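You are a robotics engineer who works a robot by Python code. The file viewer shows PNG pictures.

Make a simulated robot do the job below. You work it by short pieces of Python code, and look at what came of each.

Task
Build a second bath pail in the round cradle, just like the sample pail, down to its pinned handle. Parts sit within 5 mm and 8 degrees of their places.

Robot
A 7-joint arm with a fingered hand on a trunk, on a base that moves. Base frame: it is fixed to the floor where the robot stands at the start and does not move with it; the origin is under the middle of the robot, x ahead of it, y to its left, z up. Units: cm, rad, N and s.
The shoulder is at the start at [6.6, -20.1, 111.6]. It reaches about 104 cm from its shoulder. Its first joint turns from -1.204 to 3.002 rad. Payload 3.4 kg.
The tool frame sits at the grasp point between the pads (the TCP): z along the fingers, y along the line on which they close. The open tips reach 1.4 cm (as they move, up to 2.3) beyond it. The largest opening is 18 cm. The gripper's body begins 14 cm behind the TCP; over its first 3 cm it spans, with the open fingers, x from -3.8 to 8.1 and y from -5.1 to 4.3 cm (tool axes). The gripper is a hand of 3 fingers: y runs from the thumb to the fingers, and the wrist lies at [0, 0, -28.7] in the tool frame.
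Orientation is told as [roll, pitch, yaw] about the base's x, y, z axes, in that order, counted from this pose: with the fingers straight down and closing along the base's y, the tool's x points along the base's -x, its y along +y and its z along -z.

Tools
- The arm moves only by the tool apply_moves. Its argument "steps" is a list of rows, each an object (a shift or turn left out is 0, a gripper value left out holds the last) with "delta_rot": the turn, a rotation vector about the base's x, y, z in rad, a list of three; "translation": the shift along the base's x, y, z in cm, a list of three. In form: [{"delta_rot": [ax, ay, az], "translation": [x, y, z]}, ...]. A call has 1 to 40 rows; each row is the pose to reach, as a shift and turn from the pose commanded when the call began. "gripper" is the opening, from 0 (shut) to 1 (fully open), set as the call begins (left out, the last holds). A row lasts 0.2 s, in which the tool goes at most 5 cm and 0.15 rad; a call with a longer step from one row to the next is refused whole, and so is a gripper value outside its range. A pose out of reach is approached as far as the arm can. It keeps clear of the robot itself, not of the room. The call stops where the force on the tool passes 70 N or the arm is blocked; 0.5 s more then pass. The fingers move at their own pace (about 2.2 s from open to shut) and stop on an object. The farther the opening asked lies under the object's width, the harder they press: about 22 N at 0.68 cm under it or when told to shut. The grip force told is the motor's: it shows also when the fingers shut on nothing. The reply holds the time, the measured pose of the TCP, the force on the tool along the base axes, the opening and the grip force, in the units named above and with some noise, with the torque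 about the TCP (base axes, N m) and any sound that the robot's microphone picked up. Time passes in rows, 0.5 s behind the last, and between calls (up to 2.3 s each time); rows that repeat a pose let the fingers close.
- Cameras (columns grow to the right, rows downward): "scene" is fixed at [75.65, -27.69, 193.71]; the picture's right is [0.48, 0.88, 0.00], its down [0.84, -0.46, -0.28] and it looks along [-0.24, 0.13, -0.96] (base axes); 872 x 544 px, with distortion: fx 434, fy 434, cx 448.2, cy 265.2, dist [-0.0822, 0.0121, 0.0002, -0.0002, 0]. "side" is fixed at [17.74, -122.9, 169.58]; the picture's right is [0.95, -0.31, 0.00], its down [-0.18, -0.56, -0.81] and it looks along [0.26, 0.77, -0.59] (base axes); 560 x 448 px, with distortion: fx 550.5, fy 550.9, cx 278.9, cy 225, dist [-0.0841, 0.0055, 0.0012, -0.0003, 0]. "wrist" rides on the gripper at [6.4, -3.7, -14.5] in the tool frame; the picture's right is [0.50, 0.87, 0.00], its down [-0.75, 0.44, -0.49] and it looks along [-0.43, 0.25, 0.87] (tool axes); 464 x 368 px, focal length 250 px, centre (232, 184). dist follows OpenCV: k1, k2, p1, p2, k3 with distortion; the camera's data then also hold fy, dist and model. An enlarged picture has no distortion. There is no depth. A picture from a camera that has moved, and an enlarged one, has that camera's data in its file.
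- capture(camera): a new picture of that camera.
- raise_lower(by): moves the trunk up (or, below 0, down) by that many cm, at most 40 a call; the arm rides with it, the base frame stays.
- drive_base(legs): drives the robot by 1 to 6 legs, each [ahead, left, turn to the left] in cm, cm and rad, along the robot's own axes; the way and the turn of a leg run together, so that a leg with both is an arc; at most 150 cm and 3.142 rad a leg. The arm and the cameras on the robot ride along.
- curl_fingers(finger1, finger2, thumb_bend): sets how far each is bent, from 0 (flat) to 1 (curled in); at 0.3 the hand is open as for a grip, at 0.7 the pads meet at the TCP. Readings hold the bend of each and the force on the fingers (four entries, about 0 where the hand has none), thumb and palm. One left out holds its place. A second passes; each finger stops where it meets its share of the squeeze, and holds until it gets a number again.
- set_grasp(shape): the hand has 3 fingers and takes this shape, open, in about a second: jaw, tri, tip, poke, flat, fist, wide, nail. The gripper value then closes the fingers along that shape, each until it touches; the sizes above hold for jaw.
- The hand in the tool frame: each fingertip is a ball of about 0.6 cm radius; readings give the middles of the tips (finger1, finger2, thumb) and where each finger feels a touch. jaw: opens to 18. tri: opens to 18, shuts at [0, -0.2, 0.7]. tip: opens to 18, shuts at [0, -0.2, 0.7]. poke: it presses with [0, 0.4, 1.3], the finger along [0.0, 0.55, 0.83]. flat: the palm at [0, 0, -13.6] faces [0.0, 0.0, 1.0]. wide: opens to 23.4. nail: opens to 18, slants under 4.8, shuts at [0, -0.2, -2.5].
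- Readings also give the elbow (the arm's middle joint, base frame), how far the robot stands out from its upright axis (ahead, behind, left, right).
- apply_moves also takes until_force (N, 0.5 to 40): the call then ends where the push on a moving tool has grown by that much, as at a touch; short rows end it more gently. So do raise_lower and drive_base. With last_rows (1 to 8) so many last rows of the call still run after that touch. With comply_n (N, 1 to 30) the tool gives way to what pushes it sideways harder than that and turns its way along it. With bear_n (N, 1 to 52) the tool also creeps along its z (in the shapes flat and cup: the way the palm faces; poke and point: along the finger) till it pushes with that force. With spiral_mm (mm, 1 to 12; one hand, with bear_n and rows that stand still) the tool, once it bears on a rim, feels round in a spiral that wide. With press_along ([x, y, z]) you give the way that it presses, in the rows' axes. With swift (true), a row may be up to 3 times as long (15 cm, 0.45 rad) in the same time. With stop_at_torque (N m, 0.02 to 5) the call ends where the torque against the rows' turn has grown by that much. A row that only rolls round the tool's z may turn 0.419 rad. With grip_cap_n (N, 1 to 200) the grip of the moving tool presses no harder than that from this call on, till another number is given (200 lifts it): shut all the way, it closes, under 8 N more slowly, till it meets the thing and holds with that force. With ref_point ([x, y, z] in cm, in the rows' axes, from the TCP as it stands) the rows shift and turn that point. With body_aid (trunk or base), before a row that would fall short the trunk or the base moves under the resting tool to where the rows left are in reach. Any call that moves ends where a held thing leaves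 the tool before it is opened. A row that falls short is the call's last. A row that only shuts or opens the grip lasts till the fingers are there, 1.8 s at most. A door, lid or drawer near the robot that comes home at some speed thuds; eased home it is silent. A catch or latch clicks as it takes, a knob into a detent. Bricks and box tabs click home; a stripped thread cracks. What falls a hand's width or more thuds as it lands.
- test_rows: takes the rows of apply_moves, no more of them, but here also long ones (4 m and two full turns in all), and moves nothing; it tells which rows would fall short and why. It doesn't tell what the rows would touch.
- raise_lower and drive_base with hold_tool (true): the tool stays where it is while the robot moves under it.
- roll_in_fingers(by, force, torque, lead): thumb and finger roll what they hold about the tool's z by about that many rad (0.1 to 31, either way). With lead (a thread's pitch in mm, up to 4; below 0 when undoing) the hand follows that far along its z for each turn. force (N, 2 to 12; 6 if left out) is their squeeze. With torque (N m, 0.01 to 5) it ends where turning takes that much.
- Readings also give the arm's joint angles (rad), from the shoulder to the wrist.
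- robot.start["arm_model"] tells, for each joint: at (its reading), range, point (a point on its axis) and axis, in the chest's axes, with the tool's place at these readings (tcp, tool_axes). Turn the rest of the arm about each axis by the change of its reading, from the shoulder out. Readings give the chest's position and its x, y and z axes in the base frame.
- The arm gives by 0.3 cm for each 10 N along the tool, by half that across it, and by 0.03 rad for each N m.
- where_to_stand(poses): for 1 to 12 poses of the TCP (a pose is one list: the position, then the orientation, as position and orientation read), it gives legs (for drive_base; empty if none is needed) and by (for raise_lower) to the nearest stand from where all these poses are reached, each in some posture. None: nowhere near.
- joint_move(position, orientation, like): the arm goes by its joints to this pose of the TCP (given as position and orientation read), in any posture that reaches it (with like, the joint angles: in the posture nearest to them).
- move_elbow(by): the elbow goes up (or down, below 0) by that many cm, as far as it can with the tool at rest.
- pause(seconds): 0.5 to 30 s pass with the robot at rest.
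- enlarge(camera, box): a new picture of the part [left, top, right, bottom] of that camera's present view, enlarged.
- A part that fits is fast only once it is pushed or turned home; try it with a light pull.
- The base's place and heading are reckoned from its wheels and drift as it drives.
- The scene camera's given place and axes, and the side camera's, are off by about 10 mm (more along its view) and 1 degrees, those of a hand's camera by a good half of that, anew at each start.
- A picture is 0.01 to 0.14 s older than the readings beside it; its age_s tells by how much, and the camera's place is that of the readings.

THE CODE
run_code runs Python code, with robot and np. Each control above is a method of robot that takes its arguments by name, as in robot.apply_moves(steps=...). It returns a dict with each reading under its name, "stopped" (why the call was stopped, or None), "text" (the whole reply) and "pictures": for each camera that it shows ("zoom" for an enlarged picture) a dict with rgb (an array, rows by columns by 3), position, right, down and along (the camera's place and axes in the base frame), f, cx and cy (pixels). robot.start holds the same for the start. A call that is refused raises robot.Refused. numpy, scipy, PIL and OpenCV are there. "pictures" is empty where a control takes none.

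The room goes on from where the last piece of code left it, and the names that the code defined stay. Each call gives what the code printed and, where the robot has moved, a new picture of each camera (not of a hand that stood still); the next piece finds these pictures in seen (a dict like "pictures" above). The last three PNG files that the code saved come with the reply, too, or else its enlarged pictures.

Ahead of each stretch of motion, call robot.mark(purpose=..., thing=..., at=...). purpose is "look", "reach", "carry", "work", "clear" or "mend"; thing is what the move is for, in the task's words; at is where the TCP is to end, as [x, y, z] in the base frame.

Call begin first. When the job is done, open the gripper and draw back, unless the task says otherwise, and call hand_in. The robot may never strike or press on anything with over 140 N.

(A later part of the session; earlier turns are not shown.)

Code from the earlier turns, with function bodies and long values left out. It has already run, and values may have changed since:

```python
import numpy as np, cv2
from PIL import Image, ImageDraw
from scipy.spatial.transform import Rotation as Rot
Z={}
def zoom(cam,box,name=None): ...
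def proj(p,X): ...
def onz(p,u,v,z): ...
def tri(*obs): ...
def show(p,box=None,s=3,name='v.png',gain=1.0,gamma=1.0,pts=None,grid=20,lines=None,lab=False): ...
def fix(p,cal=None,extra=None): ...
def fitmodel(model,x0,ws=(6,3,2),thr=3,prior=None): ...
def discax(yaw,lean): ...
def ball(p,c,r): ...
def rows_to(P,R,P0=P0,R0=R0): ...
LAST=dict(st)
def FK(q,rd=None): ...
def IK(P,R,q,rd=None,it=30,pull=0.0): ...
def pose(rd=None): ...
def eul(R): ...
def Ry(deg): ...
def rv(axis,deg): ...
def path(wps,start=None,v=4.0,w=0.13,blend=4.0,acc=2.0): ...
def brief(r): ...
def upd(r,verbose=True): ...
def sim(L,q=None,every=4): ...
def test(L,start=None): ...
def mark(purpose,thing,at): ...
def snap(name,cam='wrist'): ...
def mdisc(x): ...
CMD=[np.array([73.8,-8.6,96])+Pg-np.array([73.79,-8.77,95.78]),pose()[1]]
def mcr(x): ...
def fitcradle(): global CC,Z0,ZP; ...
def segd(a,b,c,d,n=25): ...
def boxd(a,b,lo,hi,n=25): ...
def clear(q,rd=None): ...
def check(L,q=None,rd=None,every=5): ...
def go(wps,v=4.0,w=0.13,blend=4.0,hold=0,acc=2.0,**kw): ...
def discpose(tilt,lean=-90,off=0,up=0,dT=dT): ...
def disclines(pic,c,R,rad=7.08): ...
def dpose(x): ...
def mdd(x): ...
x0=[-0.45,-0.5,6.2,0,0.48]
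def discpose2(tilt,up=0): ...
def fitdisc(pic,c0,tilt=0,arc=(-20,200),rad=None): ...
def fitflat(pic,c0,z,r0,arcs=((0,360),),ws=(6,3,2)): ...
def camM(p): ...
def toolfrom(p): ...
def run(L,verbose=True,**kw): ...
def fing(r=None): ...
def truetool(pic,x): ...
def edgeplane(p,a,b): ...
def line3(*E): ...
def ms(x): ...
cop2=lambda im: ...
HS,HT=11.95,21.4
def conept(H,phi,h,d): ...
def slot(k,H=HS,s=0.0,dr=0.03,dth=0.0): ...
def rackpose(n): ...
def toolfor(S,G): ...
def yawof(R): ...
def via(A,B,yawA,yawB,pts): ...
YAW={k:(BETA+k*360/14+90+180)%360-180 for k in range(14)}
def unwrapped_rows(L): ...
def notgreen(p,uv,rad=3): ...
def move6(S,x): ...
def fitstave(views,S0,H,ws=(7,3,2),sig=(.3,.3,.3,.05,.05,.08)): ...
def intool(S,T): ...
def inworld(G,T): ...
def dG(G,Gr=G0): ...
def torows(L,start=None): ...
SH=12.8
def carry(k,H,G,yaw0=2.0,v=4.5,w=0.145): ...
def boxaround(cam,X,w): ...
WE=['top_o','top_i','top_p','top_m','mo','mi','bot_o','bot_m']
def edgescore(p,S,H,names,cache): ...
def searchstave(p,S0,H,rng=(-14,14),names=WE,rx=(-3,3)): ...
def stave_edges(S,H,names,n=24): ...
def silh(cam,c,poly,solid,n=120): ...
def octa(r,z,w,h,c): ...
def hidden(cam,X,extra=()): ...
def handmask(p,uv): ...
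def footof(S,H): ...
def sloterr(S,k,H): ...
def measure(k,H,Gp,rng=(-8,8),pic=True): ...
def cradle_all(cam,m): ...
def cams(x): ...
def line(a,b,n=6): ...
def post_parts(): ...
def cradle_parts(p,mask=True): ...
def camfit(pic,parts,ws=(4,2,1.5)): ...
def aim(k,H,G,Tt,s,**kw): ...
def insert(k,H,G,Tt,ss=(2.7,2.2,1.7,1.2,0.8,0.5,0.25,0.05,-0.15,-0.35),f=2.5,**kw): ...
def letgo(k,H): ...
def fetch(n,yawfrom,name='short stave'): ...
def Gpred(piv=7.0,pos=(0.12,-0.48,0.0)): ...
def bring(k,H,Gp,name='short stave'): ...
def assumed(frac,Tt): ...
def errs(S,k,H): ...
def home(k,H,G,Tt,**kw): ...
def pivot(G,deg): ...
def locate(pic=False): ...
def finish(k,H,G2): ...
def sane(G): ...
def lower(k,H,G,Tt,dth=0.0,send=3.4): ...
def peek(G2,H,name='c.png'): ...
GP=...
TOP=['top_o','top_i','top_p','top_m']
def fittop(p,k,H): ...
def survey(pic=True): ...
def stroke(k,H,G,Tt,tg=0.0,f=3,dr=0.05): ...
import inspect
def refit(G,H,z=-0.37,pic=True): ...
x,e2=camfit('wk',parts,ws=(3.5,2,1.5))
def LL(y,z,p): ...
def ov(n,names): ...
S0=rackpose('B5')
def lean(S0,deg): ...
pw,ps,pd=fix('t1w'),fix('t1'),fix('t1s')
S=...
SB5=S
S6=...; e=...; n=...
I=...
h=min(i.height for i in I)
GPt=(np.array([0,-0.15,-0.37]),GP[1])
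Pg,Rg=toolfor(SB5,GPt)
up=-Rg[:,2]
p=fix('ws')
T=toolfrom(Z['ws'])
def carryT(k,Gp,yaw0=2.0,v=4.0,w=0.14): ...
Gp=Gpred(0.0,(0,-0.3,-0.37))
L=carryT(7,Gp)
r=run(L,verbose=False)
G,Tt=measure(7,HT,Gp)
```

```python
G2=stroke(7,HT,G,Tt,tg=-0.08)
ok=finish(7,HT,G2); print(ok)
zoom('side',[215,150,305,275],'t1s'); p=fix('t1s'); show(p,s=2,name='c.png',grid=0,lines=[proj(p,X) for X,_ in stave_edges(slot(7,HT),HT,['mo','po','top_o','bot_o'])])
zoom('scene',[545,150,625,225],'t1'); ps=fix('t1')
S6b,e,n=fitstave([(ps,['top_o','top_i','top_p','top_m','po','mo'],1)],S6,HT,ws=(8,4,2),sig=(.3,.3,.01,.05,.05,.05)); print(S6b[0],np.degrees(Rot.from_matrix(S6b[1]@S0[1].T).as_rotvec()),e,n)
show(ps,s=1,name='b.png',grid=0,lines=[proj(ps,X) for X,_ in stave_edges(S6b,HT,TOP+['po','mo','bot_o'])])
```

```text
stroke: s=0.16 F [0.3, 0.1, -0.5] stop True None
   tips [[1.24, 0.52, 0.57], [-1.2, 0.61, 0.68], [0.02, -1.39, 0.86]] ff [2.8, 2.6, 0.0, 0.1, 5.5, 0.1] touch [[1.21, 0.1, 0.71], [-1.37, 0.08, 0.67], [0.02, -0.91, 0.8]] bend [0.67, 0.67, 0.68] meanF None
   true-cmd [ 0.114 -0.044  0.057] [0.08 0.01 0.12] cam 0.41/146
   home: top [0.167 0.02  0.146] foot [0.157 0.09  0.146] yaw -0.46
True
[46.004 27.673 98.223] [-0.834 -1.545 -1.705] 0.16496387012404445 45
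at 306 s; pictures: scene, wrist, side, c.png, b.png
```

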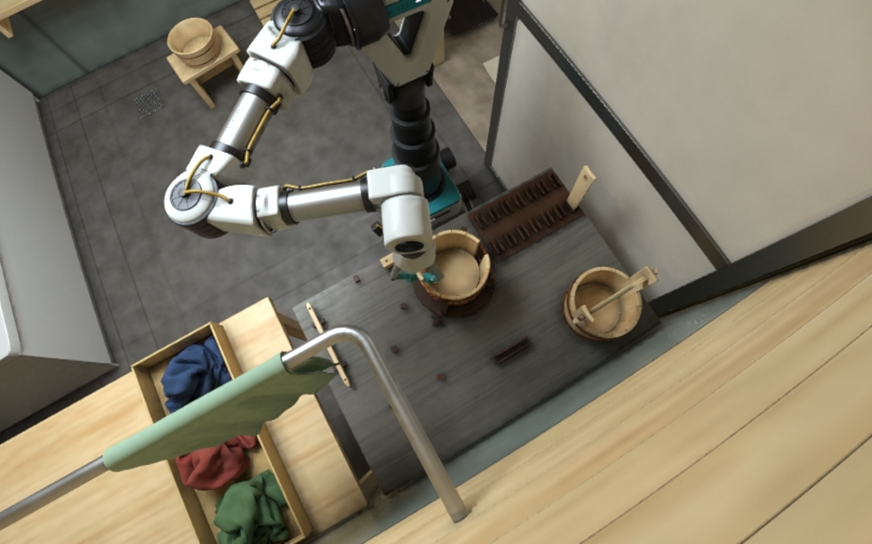

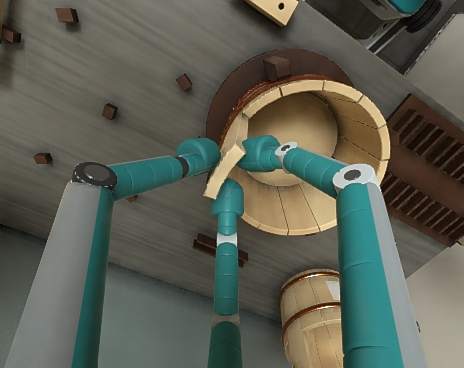

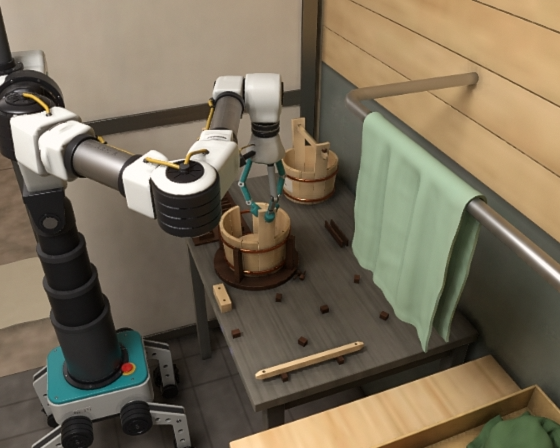

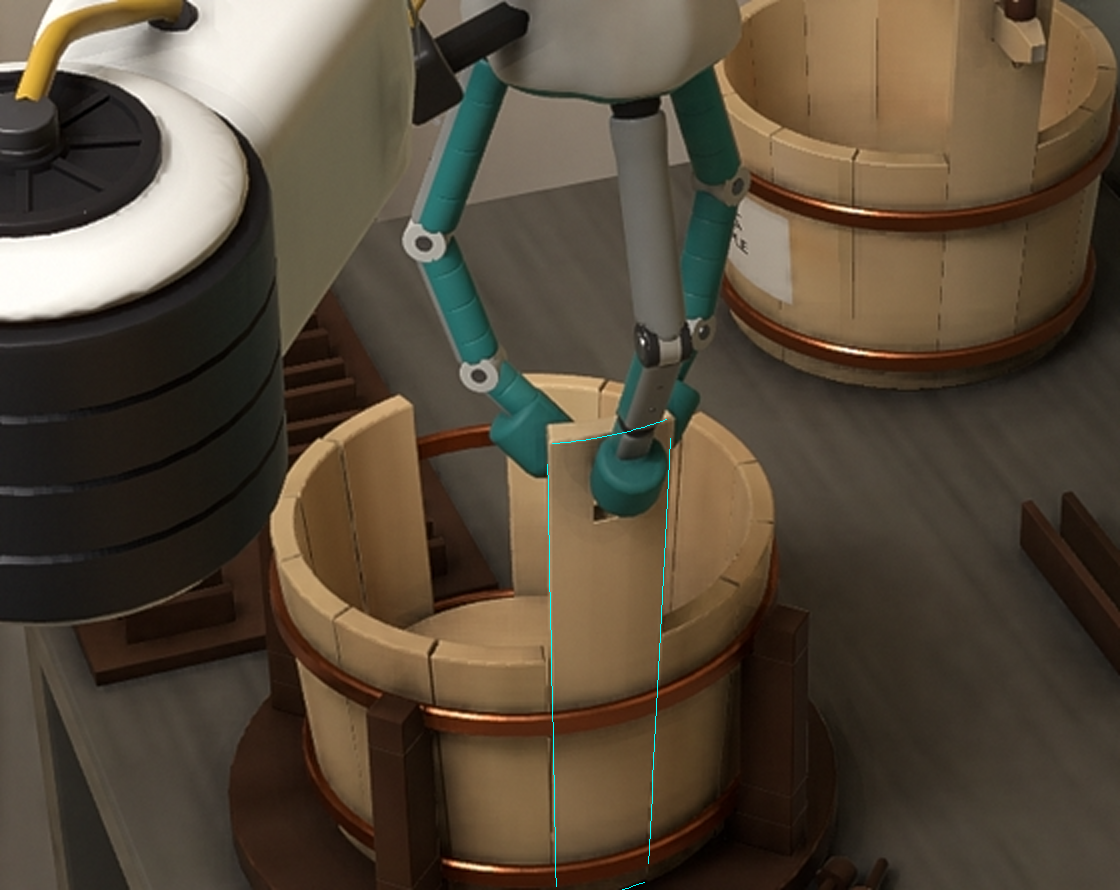

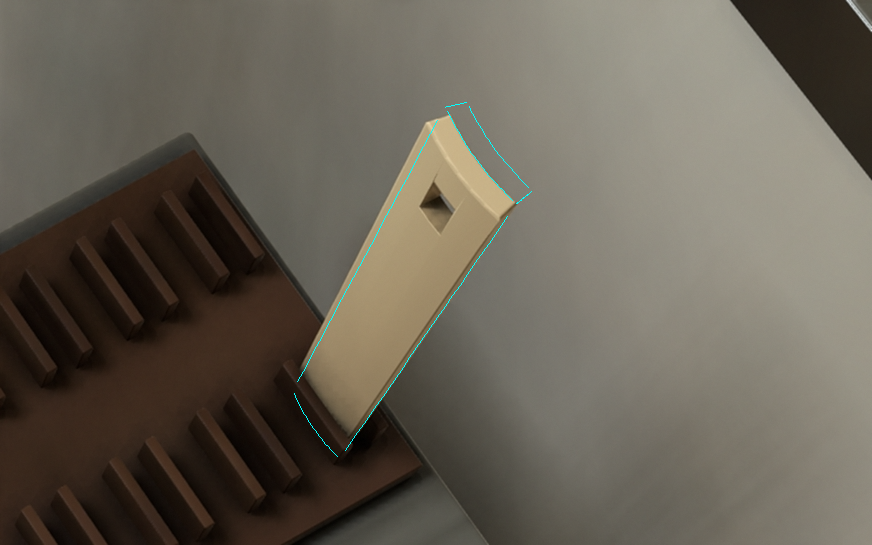

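```python
best=[]
for dg in (2,2.5,3,3.5):
    S=lean(rackpose('B6'),dg)
    S,e,n=fitstave([(ps,['top_o','top_i','top_p','top_m','po','mo'],1)],S,HT,ws=(8,4,2),sig=(.3,.3,.01,.05,.05,.05)); print(dg,S[0],np.degrees(Rot.from_matrix(S[1]@S0[1].T).as_rotvec()),e,n); best.append((n,-e,S))
SB6=max(best,key=lambda b:b[:2])[2]
zoom('side',[180,100,250,200],'t1s'); pd=fix('t1s')
show(ps,s=1,name='b.png',grid=0,lines=[proj(ps,X) for X,_ in stave_edges(SB6,HT,TOP+['po','mo','bot_o'])])
print(SB6[0]-SB6[1][:,2]*HT, rackpose('B6')[0])
```

```text
2 [45.707 27.643 96.84 ] [2.786 0.28  1.225] 0.04232875475619837 129
2.5 [46.129 26.828 98.148] [ 2.762  0.236 -0.749] 0.40491583721289254 131
3 [46.128 26.826 98.148] [ 2.82   0.257 -0.758] 0.363338741501265 132
3.5 [46.128 26.826 98.149] [ 2.787  0.236 -0.725] 0.36202841466471836 133
[46.046 27.867 76.775] [46.121 27.836 98.173]
at 306 s; pictures: b.png
```

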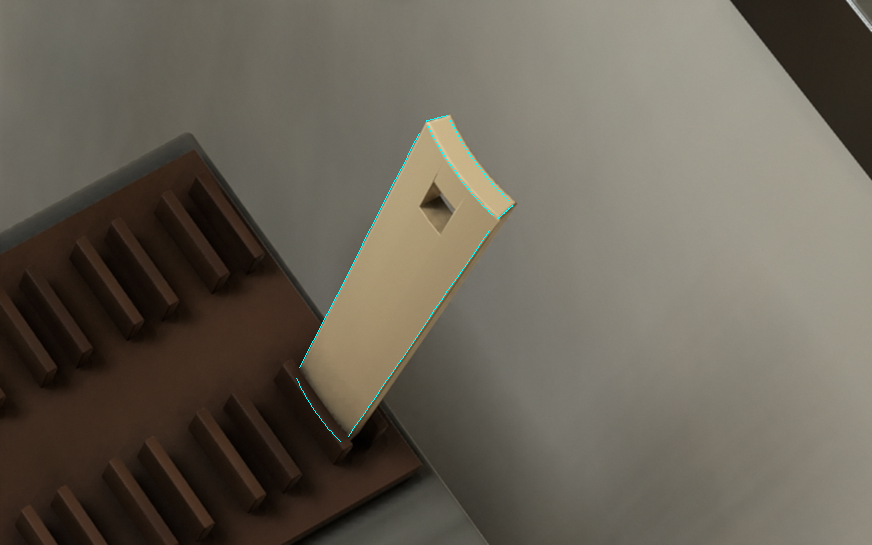

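```python
SB6=(np.array([46.13,26.81,98.2]),SB6[1]); Pg,Rg=toolfor(SB6,(np.array([0,-0.25,-0.37]),GP[1])); print(Pg,eul(Rg))
OPEN=4.8/23.4
letgo(7,HT); mark('reach','tall stave',Pg); up=-Rg[:,2]; A=CMD[0].copy()
L=path([(A+[0,0.5,1.2],CMD[1]),(Pg+up*4.8,Rg),(Pg+up*2.2,Rg,2.0)],start=tuple(CMD),v=4.5,w=0.1,blend=2.5,acc=1.5)
L+=[(Pg+up*s,Rg) for s in (1.6,1.1,0.6,0.25,0.0)]
r=run(L,grip_cap_n=10); fing()
if not r['stopped'] and np.linalg.norm(r['wrist_force'])<3:
    r=upd(robot.curl_fingers(finger1=0.665,finger2=0.665,thumb_bend=0.72),False); fing()
survey()
```

```text
[46.123 27.078 97.843] [0.049 0.003 0.022]
t 314.3 P [45.95 27.4  97.92] O [2.81 0.29 1.26] F [0.0, 0.2, 0.5] M [0.0, -0.01, 0.01] w 4.75 ff 0.0 stop None
   err [-0.023  0.142  0.077] [ 0.01  0.13 -0.02]
   tips [[2.68, 1.55, 0.72], [-2.69, 1.55, 0.8], [-0.02, -3.1, 0.65]] ff [0.0, 0.0, 0.0, 0.0, 0.1, 0.1] touch None bend [0.59, 0.59, 0.59] meanF None
   tips [[1.31, 0.93, 0.79], [-1.33, 0.96, 0.81], [-0.01, -1.02, 0.81]] ff [1.5, 1.5, 0.0, 0.0, 2.8, 0.1] touch [[1.39, 0.42, 0.78], [-1.28, 0.38, 0.62], [0.05, -0.67, 0.85]] bend [0.66, 0.66, 0.68] meanF [-0.11, -0.13, 0.04]
 k1 r-0.03 t-0.07 | k2 r+0.05 t+0.06 | k3 r+0.11 t+0.01 | k4 r+0.16 t-0.04 | k5 r+0.17 t-0.10 | k6 r+0.14 t-0.29 | k7 r+0.21 t-0.02 | k8 r+0.03 t-0.12 | k9 r-0.02 t-0.03 | k10 r-0.05 t-0.06 | k11 r-0.07 t-0.19 | k12 r+0.01 t-0.06 | k13 r-0.04 t-0.02 |
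  bottom moved [ 0.06  -0.017] 74
at 316 s; pictures: scene, wrist, side, b.png
```

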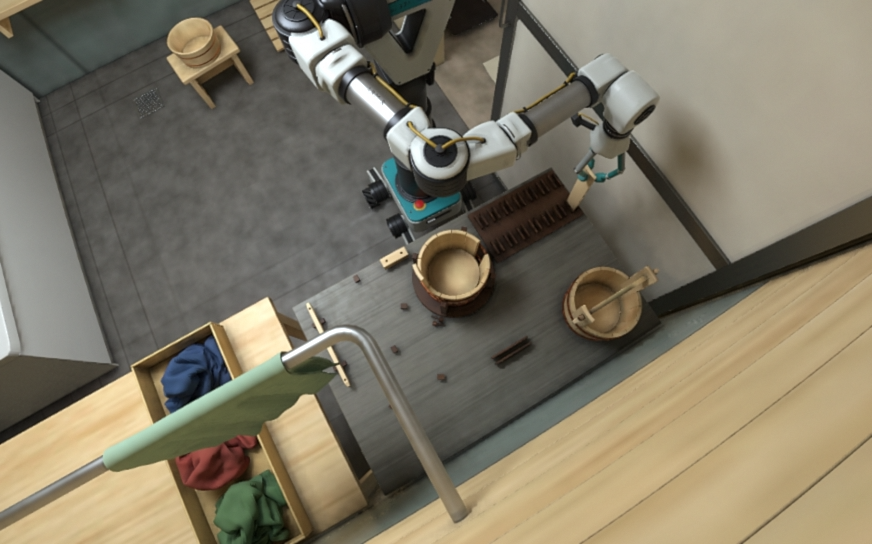

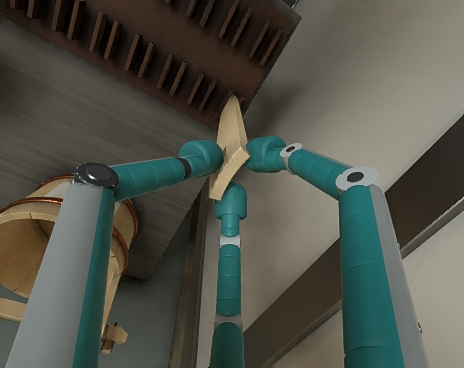

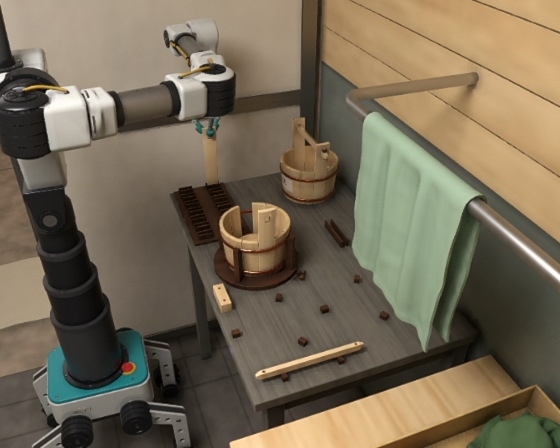

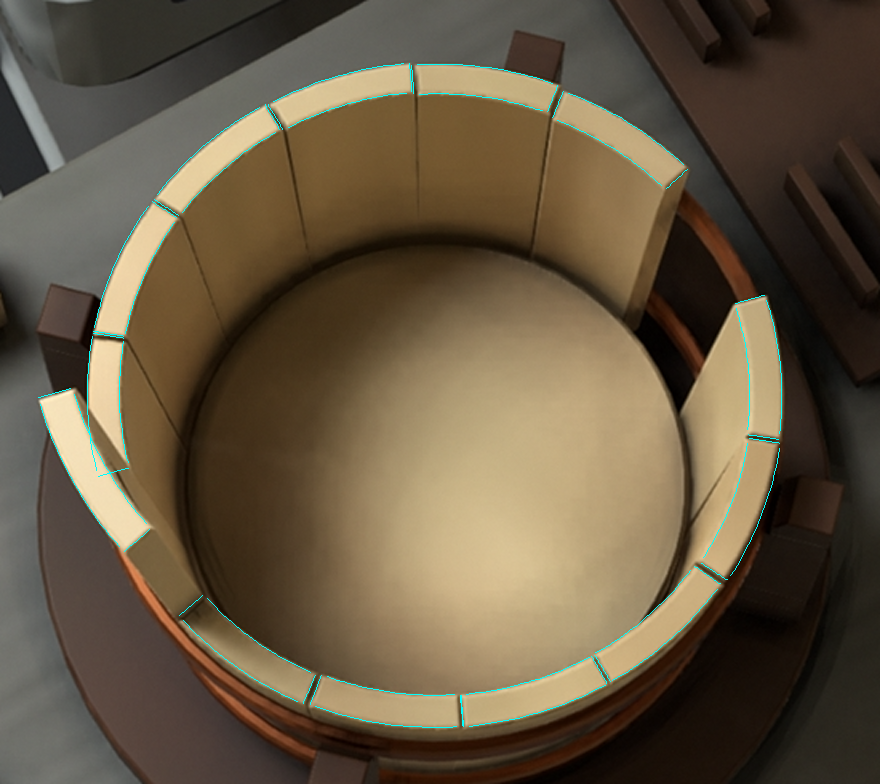

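```python
Gp=Gpred(2.5,(0.05,-0.48,-0.4)); L=carryT(0,Gp,yaw0=1.3,w=0.145); print(len(L))
q=check(L+[toolfor(slot(0,HT,s),Gp) for s in (9,6,3,0)],every=8); t=test(L); print(t)
if t.startswith('every row'):
    mark('carry','tall stave',toolfor(slot(0,HT),Gp)[0])
    r=run(L,verbose=False); fing()
    if r['stopped']: print(r['text'])
    G,Tt=measure(0,HT,Gp)
```

```text
27
0 [46.1 27.  99.1] [ 1.54 -0.16 -1.51  1.51  1.51 -1.59  0.08] elb [ 40. -11. 125.] wr [ 46.  26. 128.] 0.000
8 [ 46.6  20.3 111.8] [ 1.72 -0.01 -1.35  1.66  1.69 -1.74  0.81] elb [ 41. -16. 133.] wr [ 46.  19. 141.] 0.000
16 [ 47.4   9.5 111.8] [ 1.76  0.24 -1.39  1.88  1.75 -1.74  1.93] elb [ 40. -26. 134.] wr [ 46.  10. 141.] 0.000
24 [ 48.3  -1.3 111.4] [ 1.82  0.48 -1.47  2.    1.83 -1.71  2.95] elb [ 37. -35. 136.] wr [ 48.  -0. 140.] 0.000
30 [48.4 -3.3 98.4] [ 2.12  0.38 -2.16  2.07  1.87 -1.08  3.  ] elb [ 35. -32. 144.] wr [ 48.  -2. 127.] 0.000
{}
every row is in reach
fingertips at the last pose, as now bent (base frame): [[49.5, -3.2, 110.6], [46.9, -3.2, 110.6], [48.2, -1.2, 110.5]]
   tips [[1.43, 0.66, 0.61], [-1.46, 0.7, 0.72], [-0.03, -1.3, 0.81]] ff [2.4, 2.3, 0.1, 0.1, 4.6, 0.0] touch [[1.4, 0.21, 0.69], [-1.45, 0.28, 0.75], [0.04, -0.77, 0.84]] bend [0.66, 0.66, 0.68] meanF None
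grip pos [-0.153 -0.384 -0.079] rot(stave axes, deg) [0.08 3.23 0.92] fit 0.23/160 cam 0.32/159 [0.126 0.034 0.095] [-0.03  0.    0.03]
   true-cmd [-0.114  0.058  0.07 ] [-0.08  0.12  0.17]
    top [ 0.749  0.316 12.553] foot [ 0.449  0.375 12.582] yaw 1.10
at 322 s; pictures: scene, wrist, side, a.png
```

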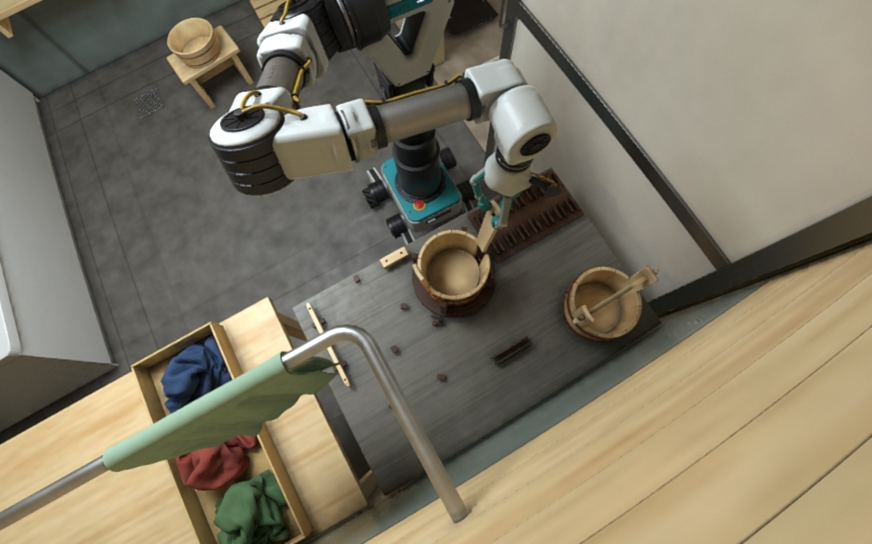

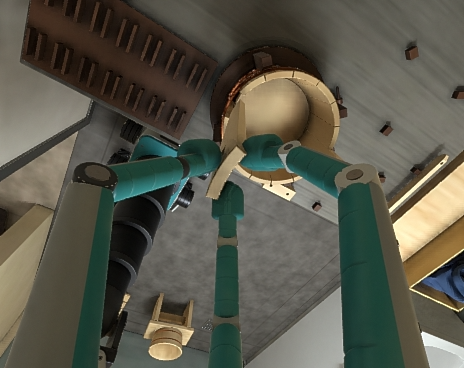

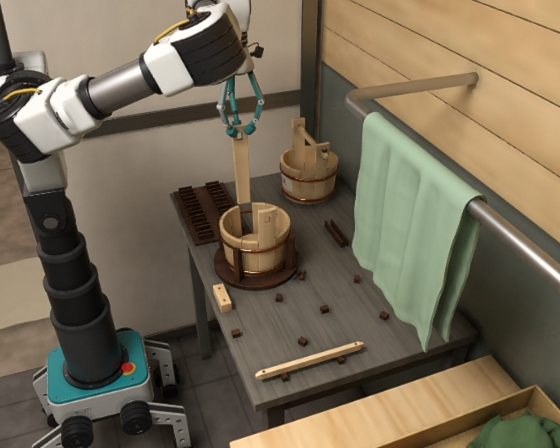

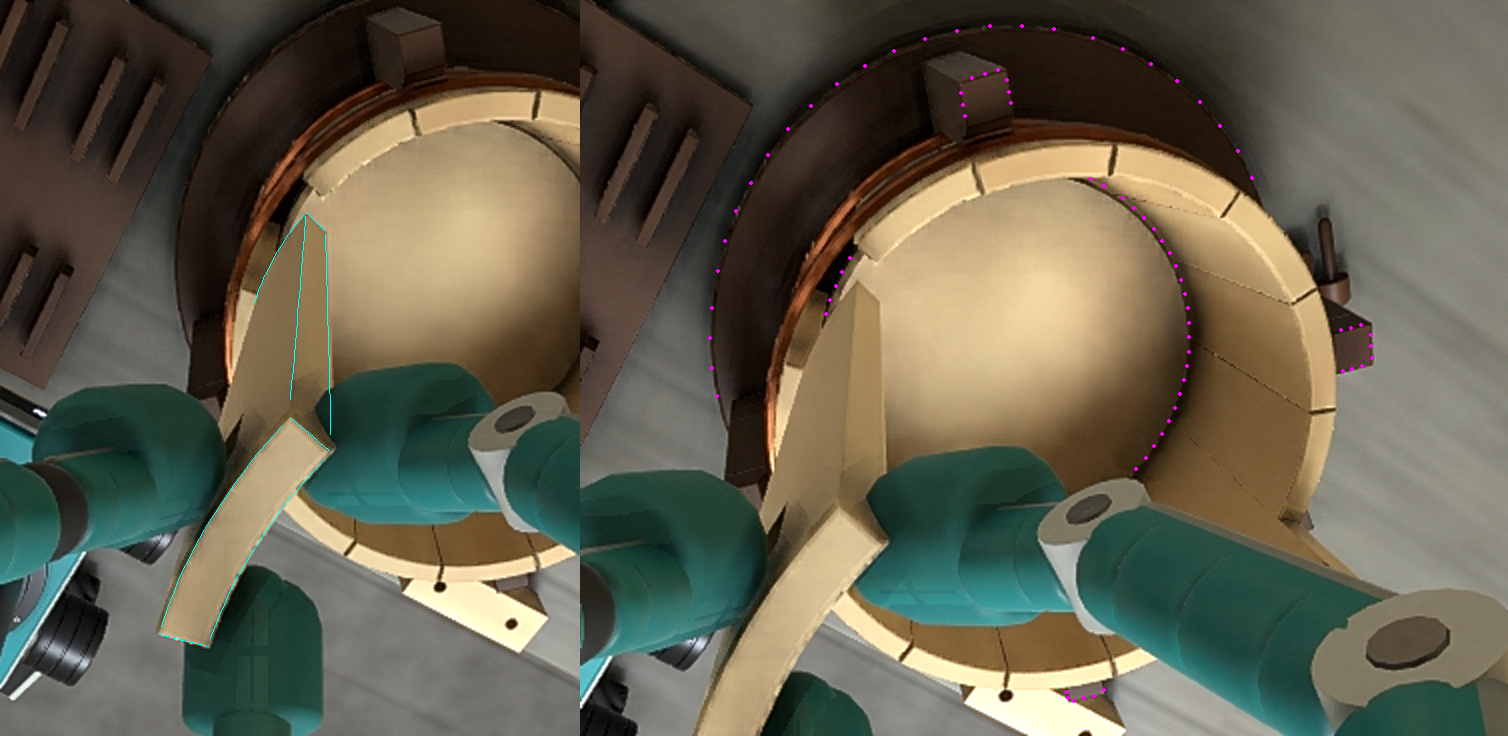

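```python
zoom('side',[205,115,295,245],'t1s'); pd=fix('t1s')
Gn=refit(G,HT,z=-0.33,pic=False)
for g in (G,Gn):
    Sw=inworld(g,Tt); print(sloterr(Sw,0,HT))
    S,e,n=fitstave([(pd,['mi','pi','top_i','top_o','bot_i','mo'],1)],Sw,HT,ws=(6,3,2),sig=(.02,.3,.3,.05,.002,.005)); print('   side:',sloterr(S,0,HT),e,n)
show(pd,s=2,name='c.png',grid=0,lines=[proj(pd,X) for X,_ in stave_edges(Sw,HT,['mi','pi','top_i','top_o','bot_i'])])
print(LAST['joint angles'],LAST['elbow'],LAST.get("joints allow a turn about the tool's z of"))
```

```text
grip pos [-0.074 -0.434 -0.33 ] rot(stave axes, deg) [0.21 3.3  1.08] fit 0.22/150
top [ 0.749  0.316 12.553] foot [ 0.449  0.375 12.582] yaw 1.10
   side: top [ 0.78   0.144 12.823] foot [ 0.313  0.394 12.87 ] yaw 2.90 0.2513581033497823 108
top [ 0.81   0.237 12.801] foot [ 0.486  0.34  12.832] yaw 1.26
   side: top [ 0.813  0.133 12.807] foot [ 0.333  0.385 12.856] yaw 2.74 0.25660401704157815 108
[2.054, 0.476, -1.71, 2.004, 1.967, -1.522, 3.016] [35.18, -35.23, 141.99] [0.0, -6.109]
at 322 s; pictures: c.png
```

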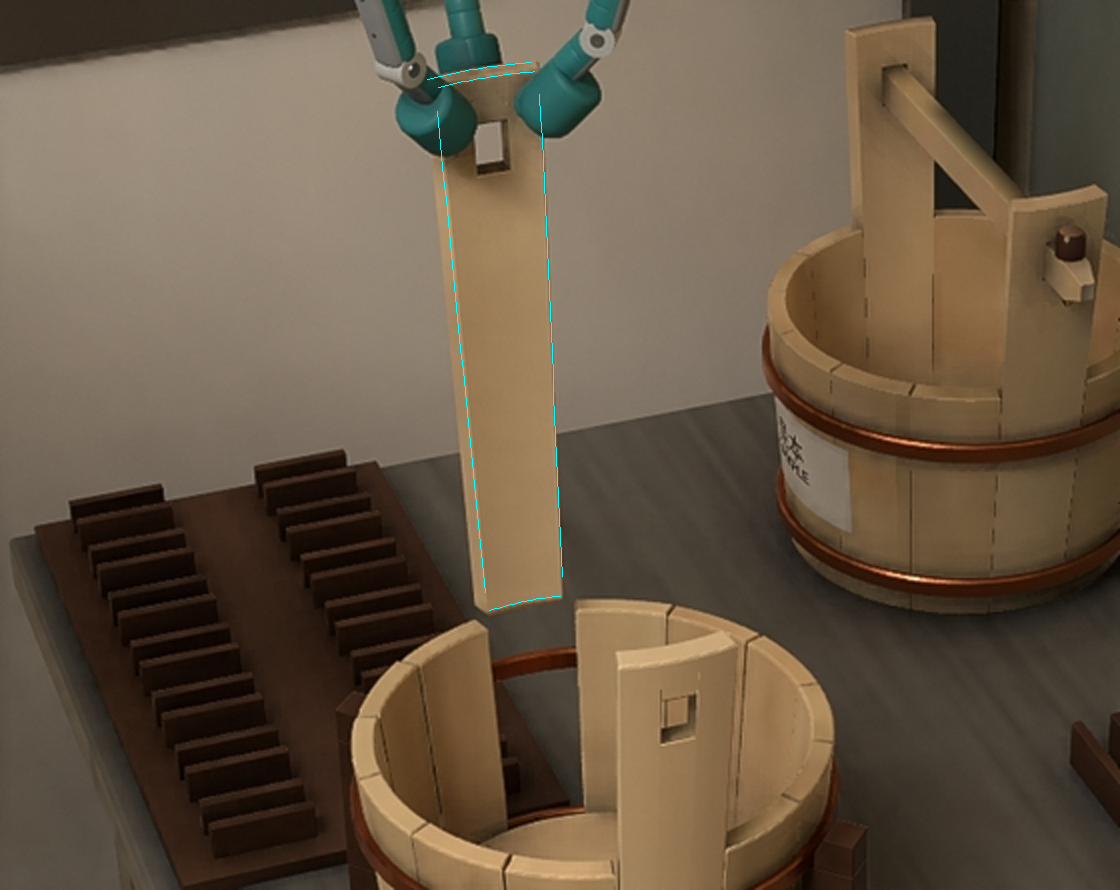

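```python
G=Gn; G2=pivot(G,0.25); dth=np.degrees(-0.045/8.3)
Lt=[aim(0,HT,G2,assumed(1,Tt),s,dth=dth,dr=0.05) for s in np.arange(12.5,-0.3,-0.5)]
t=test(Lt); print(t); check(Lt,every=8)
if t.startswith('every row'):
    G2=stroke(0,HT,G,Tt,tg=-0.045)
    ok=finish(0,HT,G2); print(ok); print(LAST['joint angles'],LAST['elbow'])
    zoom('side',[215,150,305,275],'t1s'); p=fix('t1s'); show(p,s=2,name='c.png',grid=0,lines=[proj(p,X) for X,_ in stave_edges(slot(0,HT),HT,['mi','pi','top_i'])])
```

```text
every row is in reach
fingertips at the last pose, as now bent (base frame): [[49.8, -3.7, 97.8], [47.0, -3.7, 97.8], [48.4, -1.7, 97.7]]
0 [ 48.5  -2.5 110.9] [ 2.11  0.48 -1.79  2.    1.99 -1.45  3.  ] elb [ 34. -35. 143.] wr [ 48.  -2. 140.] 0.000
8 [ 48.5  -2.8 106.9] [ 2.13  0.46 -1.91  2.03  1.96 -1.32  3.  ] elb [ 34. -35. 144.] wr [ 48.  -2. 136.] 0.000
16 [ 48.5  -3.  102.9] [ 2.15  0.42 -2.05  2.06  1.93 -1.18  3.  ] elb [ 34. -34. 145.] wr [ 48.  -2. 132.] 0.000
24 [48.5 -3.2 98.9] [ 2.18  0.35 -2.2   2.07  1.92 -1.03  3.  ] elb [ 34. -31. 146.] wr [ 48.  -2. 128.] 0.000
25 [48.5 -3.3 98.4] [ 2.19  0.34 -2.21  2.07  1.92 -1.01  3.  ] elb [ 35. -31. 146.] wr [ 48.  -3. 127.] 0.000
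{}
stroke: s=0.02 F [-0.3, -0.1, 0.0] stop True None
   tips [[1.29, 0.6, 0.69], [-1.46, 0.7, 0.72], [-0.03, -1.3, 0.81]] ff [2.4, 2.2, 0.0, 0.0, 5.0, 0.0] touch [[1.35, 0.18, 0.67], [-1.55, 0.21, 0.71], [0.03, -0.72, 0.89]] bend [0.66, 0.66, 0.68] meanF None
   true-cmd [-0.075 -0.025 -0.019] [0.16 0.02 0.14] cam 0.23/143
   home: top [-0.032  0.028 -0.069] foot [ 0.005 -0.014 -0.072] yaw -0.24
True
[2.192, 0.344, -2.217, 2.087, 1.913, -0.997, 3.018] [34.27, -30.51, 146.49]
at 329 s; pictures: scene, wrist, side, c.png
```

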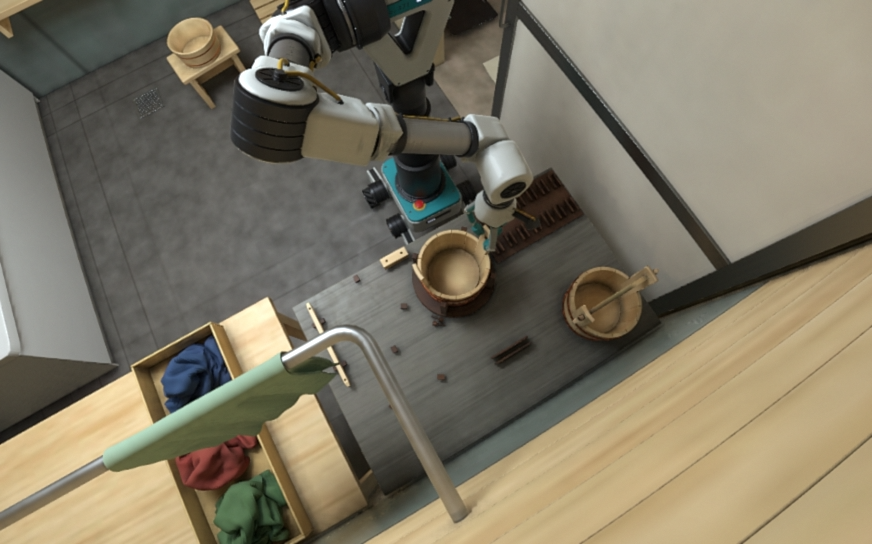

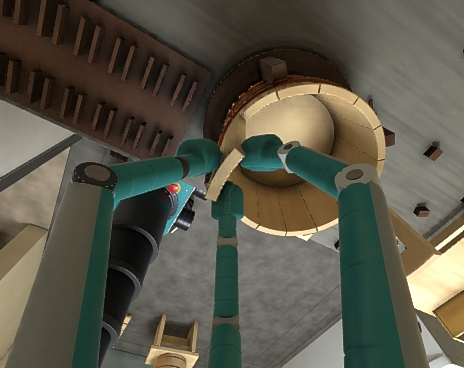

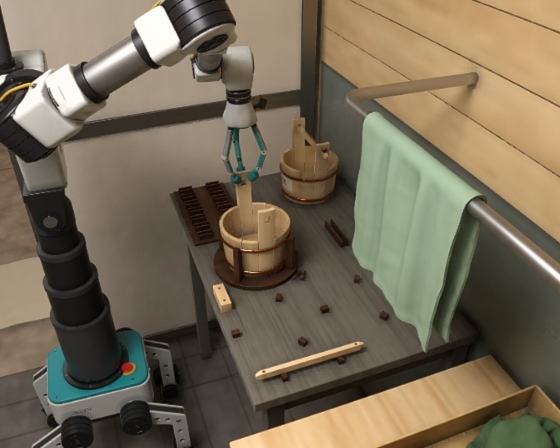

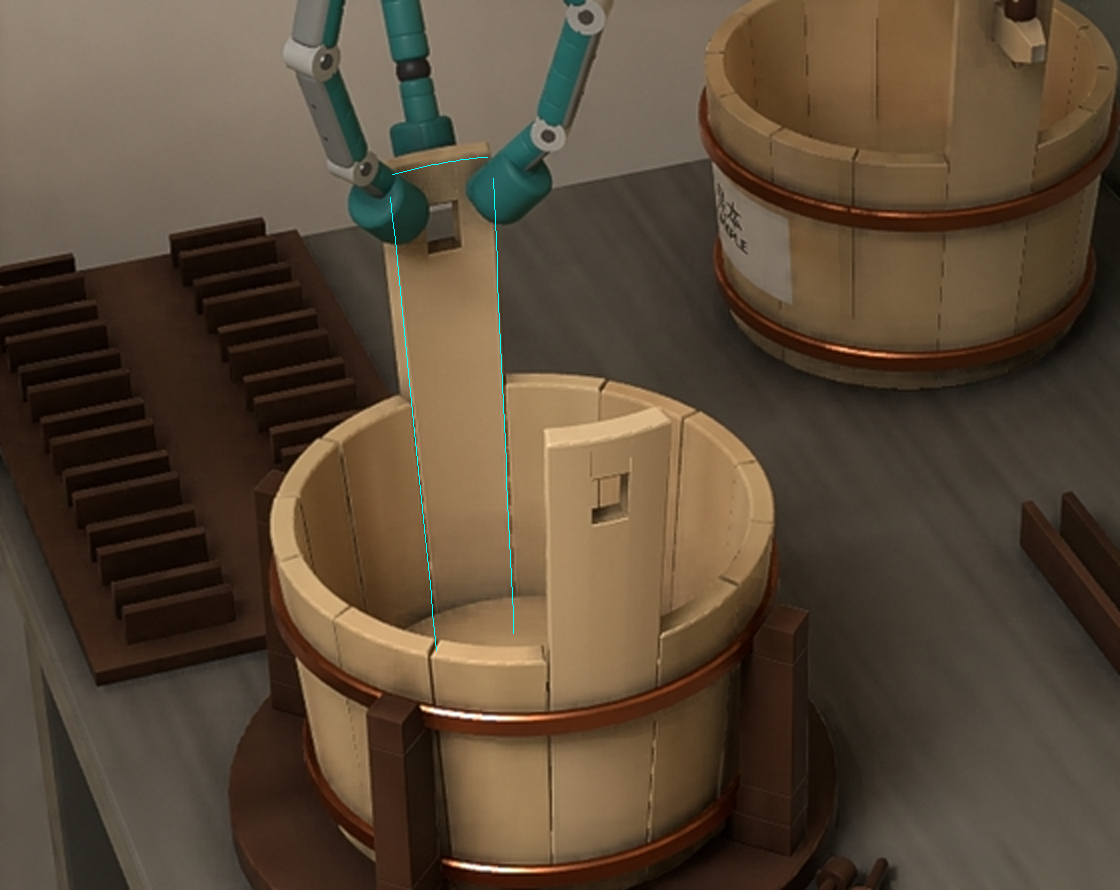

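```python
print(boxaround('scene',np.array([58,-23,76.6]),4),boxaround('side',np.array([58,-23,76.6]),4))
zoom('scene',[418,308,462,338],'pa'); zoom('side',[283,260,323,292],'pb')
show(fix('pa'),s=1.2,name='a.png',grid=50,gain=2.0); show(fix('pb'),s=1.8,name='b.png',grid=50,gain=2.0)
print(list(Z.keys()))
```

```text
[432, 323, 436, 326] [301, 276, 305, 279]
['sc_cr', 'sd_cr', 'sc_cr2', 'sc_h0', 'sd_h0', 'w0', 'sc_rack', 'sd_rack', 'w0_rack', 'sd_tall', 'sd_pail', 'w0_pail', 'sc_pail', 'sd_han', 'sc_han', 'sd_cr3', 'sc_h1', 'sc_h2', 'sd_h1', 'sd_h2', 'sc_bot', 'sd_bot', 'S0scene', 'S0side', 'S0wrist', 'w1', 'w1_rack', 'w1_c', 'w1_s', 'sd_h1b', 'sd_h2b', 'w2_g', 'w2_c', 'w3', 'sc3', 'sd3', 'w3_r', 'w3_d', 'tmp', 'w4', 'w4_p', 'w4_r', 'w4_d', 'w5', 'sc4', 'w6_h', 'w7', 'w8', 'w9', 'w10', 'w11', 'sc_h1b', 'sd_h1c', 'w12', 'sd12', 'sc12', 'sd13', 'sc13', 'w13', 'wa', 'wb', 'wc', 'sce', 'sde', 'wd', 'sdf', 'wf', 'ws', 'wk', 'wk0', 'sv', 'wp', 'w2', 't0', 't0w', 't1', 't1w', 't1s', 'pa', 'pb']
at 329 s; pictures: a.png, b.png
```

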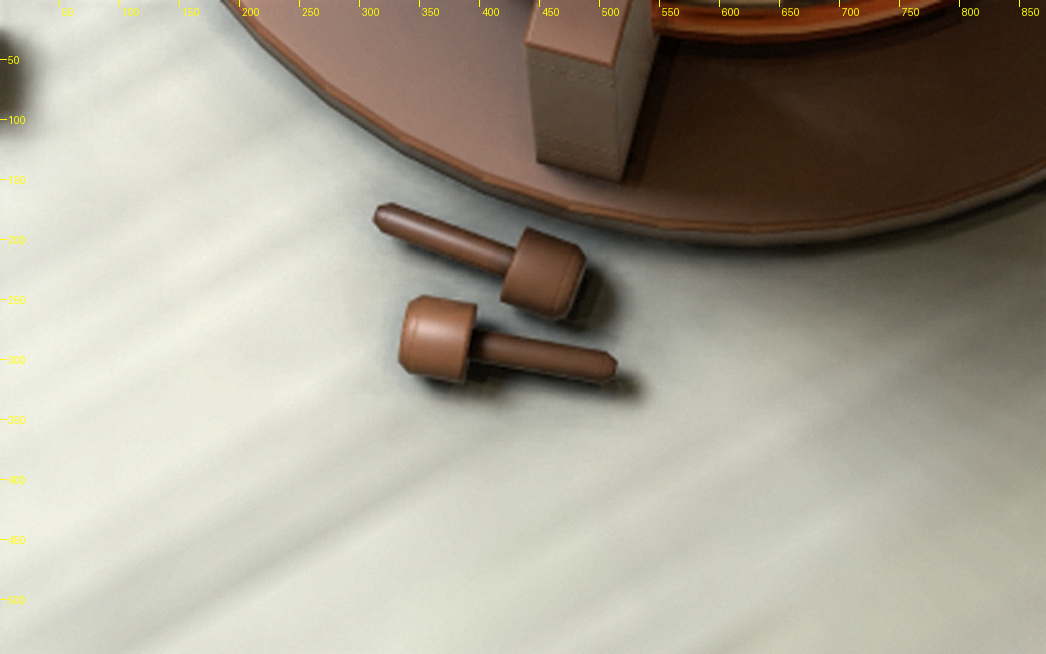

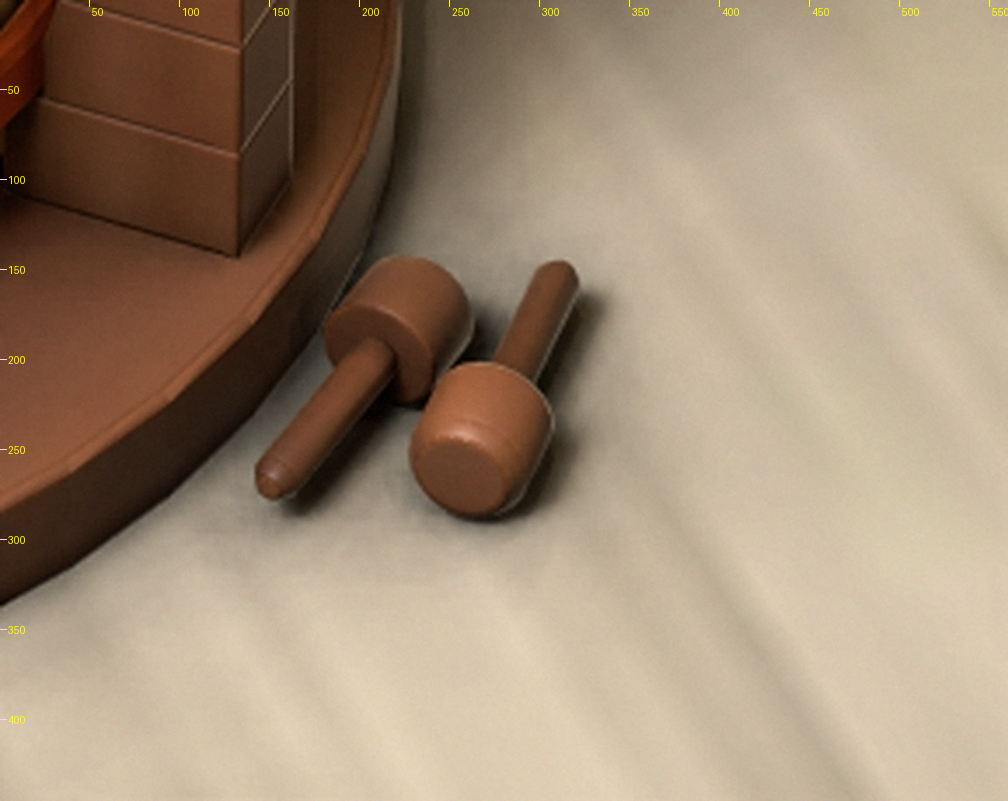

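```python
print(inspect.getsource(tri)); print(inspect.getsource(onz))
pa,pb=fix('pa'),fix('pb')
def pinedges(cam,U,d,dim,which=None,n=14):
    "outline of a pin: U middle of the head's underside, d from head to tip"
    rh,Lh,rs,Ls,ch,ct=dim; d=d/np.linalg.norm(d); v=cam-U; v/=np.linalg.norm(v); s=np.cross(d,v); s/=np.linalg.norm(s); u=np.cross(s,d); c=v@d
    t=np.linspace(0.08,0.92,n)[:,None]; D=np.tile(d,(n,1)); out={}
    hid=min(Ls*0.8,(rh*abs(c)/np.sqrt(1-c*c)+0.1)) if c<0 else 0.05
    for nm,sg in (('+',1),('-',-1)):
        out['h'+nm]=(U+sg*rh*s-t*(Lh-ch)*d,D); out['s'+nm]=(U+sg*rs*s+(hid+t*(Ls-ct-hid))*d,D)
    def arc(C,r,a0,a1,m=n):
        a=np.radians(np.linspace(a0,a1,m))[:,None]; return C+r*(np.cos(a)*u+np.sin(a)*s),-np.sin(a)*u+np.cos(a)*s
    out['rim']=arc(U,rh,-80,80)
    out['top']=arc(U-Lh*d,rh-ch,-70,70) if c>0 else arc(U-Lh*d,rh-ch,110,250)
    out['tip']=arc(U+Ls*d,rs-ct*0.6,-50,50,5) if c<0 else arc(U+Ls*d,rs-ct*0.6,130,230,5)
    return [out[k] for k in (which or out)]
P1t=onz(pa,(312,177),76.7); P1u=onz(pa,(427.5,220),76.7); P2u=onz(pa,(393,287),76.7); P2t=onz(pa,(514,307.5),76.7)
print(P1u,P1t,P2u,P2t)
az=lambda a,b:np.arctan2(b[1]-a[1],b[0]-a[0])
dirv=lambda a,e=0:np.array([np.cos(a)*np.cos(e),np.sin(a)*np.cos(e),np.sin(e)])
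x0=np.r_[P1u,az(P1u,P1t),0,P2u,az(P2u,P2t),0,0.7,1.3,0.26,2.7,0.2,0.25]
def pm(x):
    return [(n,X,T) for n,p in (('pa',pa),('pb',pb)) for j in (0,5) for X,T in pinedges(p['position'],x[j:j+3],dirv(x[j+3],x[j+4]),x[10:])]
x,e,n=fitmodel(pm,x0,ws=(9,6,4,3),thr=2,prior=[1,1,1,.3,.1]*2+[.2,.2,.1,.3,.05,.05]); print(x.round(3),e,n,np.degrees(x[[3,4,8,9]]))
PINX=x
show(pa,[250,120,600,380],s=3,name='a.png',grid=0,gain=2.0,lines=[proj(pa,X) for n,X,T in pm(x) if n=='pa']); show(pb,[100,100,380,330],s=3.5,name='b.png',grid=0,gain=2.0,lines=[proj(pb,X) for n,X,T in pm(x) if n=='pb'])
```

```text
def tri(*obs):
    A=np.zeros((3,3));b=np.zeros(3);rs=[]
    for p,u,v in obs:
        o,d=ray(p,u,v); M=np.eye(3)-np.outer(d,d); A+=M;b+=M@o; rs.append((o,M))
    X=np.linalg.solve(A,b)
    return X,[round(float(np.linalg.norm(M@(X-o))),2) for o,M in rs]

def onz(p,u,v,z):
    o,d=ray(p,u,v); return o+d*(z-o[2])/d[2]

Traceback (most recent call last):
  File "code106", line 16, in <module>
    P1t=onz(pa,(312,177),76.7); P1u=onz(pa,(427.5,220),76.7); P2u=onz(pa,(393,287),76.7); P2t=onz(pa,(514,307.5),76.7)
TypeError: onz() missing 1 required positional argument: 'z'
at 329 s; pictures: none, as the robot has not moved
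```

```python
P1t=onz(pa,312,177,76.7); P1u=onz(pa,427.5,220,76.7); P2u=onz(pa,393,287,76.7); P2t=onz(pa,514,307.5,76.7)
print(P1u,P1t,P2u,P2t)
az=lambda a,b:np.arctan2(b[1]-a[1],b[0]-a[0])
dirv=lambda a,e=0:np.array([np.cos(a)*np.cos(e),np.sin(a)*np.cos(e),np.sin(e)])
x0=np.r_[P1u,az(P1u,P1t),0,P2u,az(P2u,P2t),0,0.7,1.3,0.26,2.7,0.2,0.25]
def pm(x):
    return [(n,X,T) for n,p in (('pa',pa),('pb',pb)) for j in (0,5) for X,T in pinedges(p['position'],x[j:j+3],dirv(x[j+3],x[j+4]),x[10:])]
x,e,n=fitmodel(pm,x0,ws=(9,6,4,3),thr=2,prior=[1,1,1,.3,.1]*2+[.2,.2,.1,.3,.05,.05]); print(x.round(3),e,n,np.degrees(x[[3,4,8,9]]))
PINX=x
show(pa,[250,120,600,380],s=3,name='a.png',grid=0,gain=2.0,lines=[proj(pa,X) for n,X,T in pm(x) if n=='pa']); show(pb,[100,100,380,330],s=3.5,name='b.png',grid=0,gain=2.0,lines=[proj(pb,X) for n,X,T in pm(x) if n=='pb'])
```

```text
[ 57.252 -21.107  76.7  ] [ 55.439 -22.703  76.7  ] [ 58.093 -22.308  76.7  ] [ 59.556 -20.422  76.7  ]
[ 57.241 -21.095  76.634  -2.411   0.01   58.079 -22.305  76.646   0.899   0.006   0.647   1.111   0.258   2.763   0.148   0.244] 0.2809211773531092 322 [-138.148    0.575   51.524    0.338]
at 329 s; pictures: a.png, b.png
```

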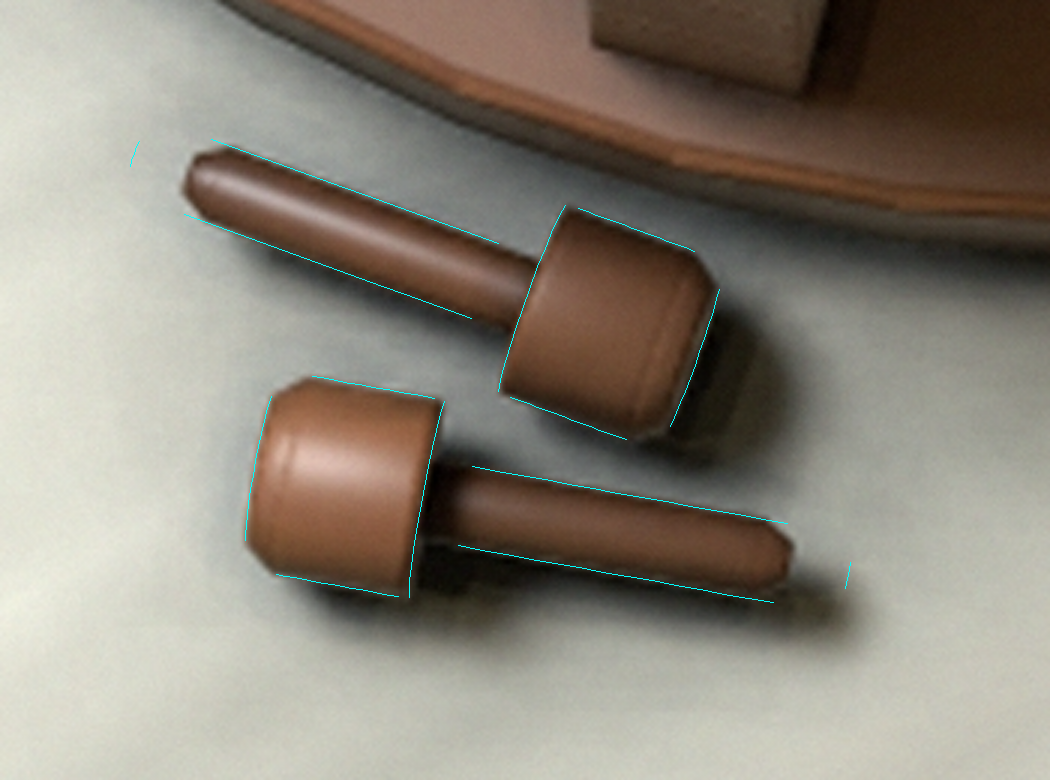

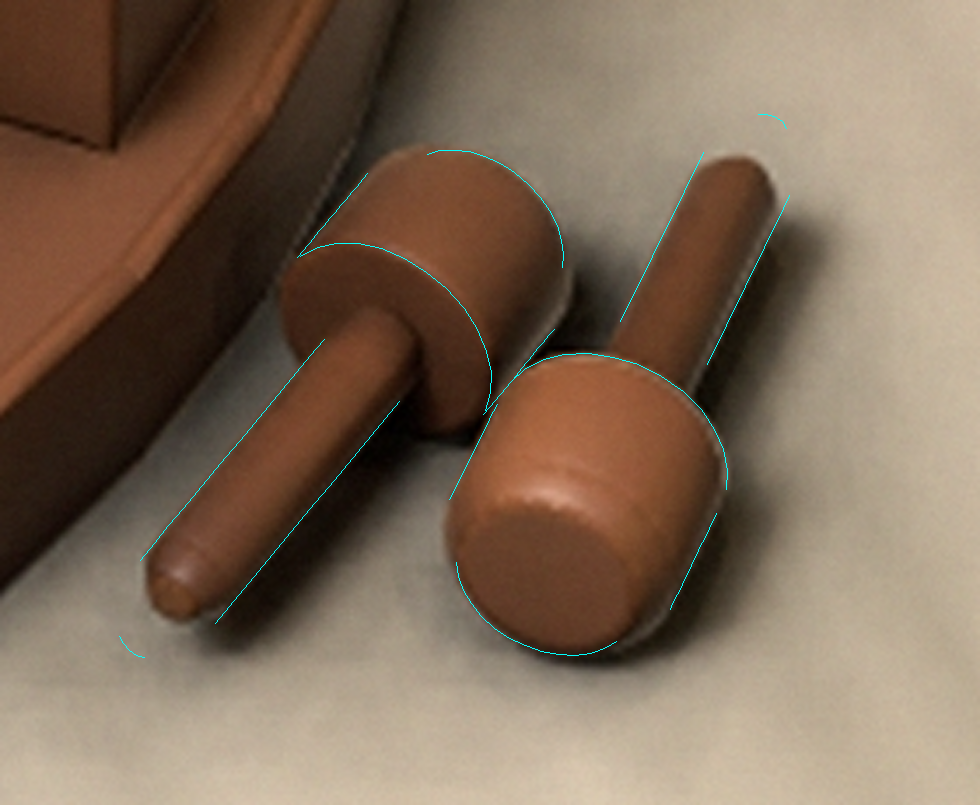

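```python
PIN=np.array([0.65,1.11,0.25,2.40,0.16,0.22])
zoom('scene',[293,295,335,325],'ha'); zoom('side',[250,355,295,391],'hb'); zoom('scene',[325,365,367,395],'hc'); zoom('side',[330,330,375,366],'hd')
I=[show(fix(n),s=1,name=None,grid=50,gain=1.0) for n in ('ha','hc')]; Image.fromarray(np.hstack([np.array(i) for i in I])).save('a.png')
I=[show(fix(n),s=1.6,name=None,grid=50,gain=1.0) for n in ('hb','hd')]; Image.fromarray(np.hstack([np.array(i) for i in I])).save('b.png')
zoom('scene',[290,290,380,400],'he'); zoom('side',[250,320,375,400],'hf'); show(fix('hf'),s=2,name='c.png',grid=50)
```

```text
at 329 s; pictures: a.png, b.png, c.png
```

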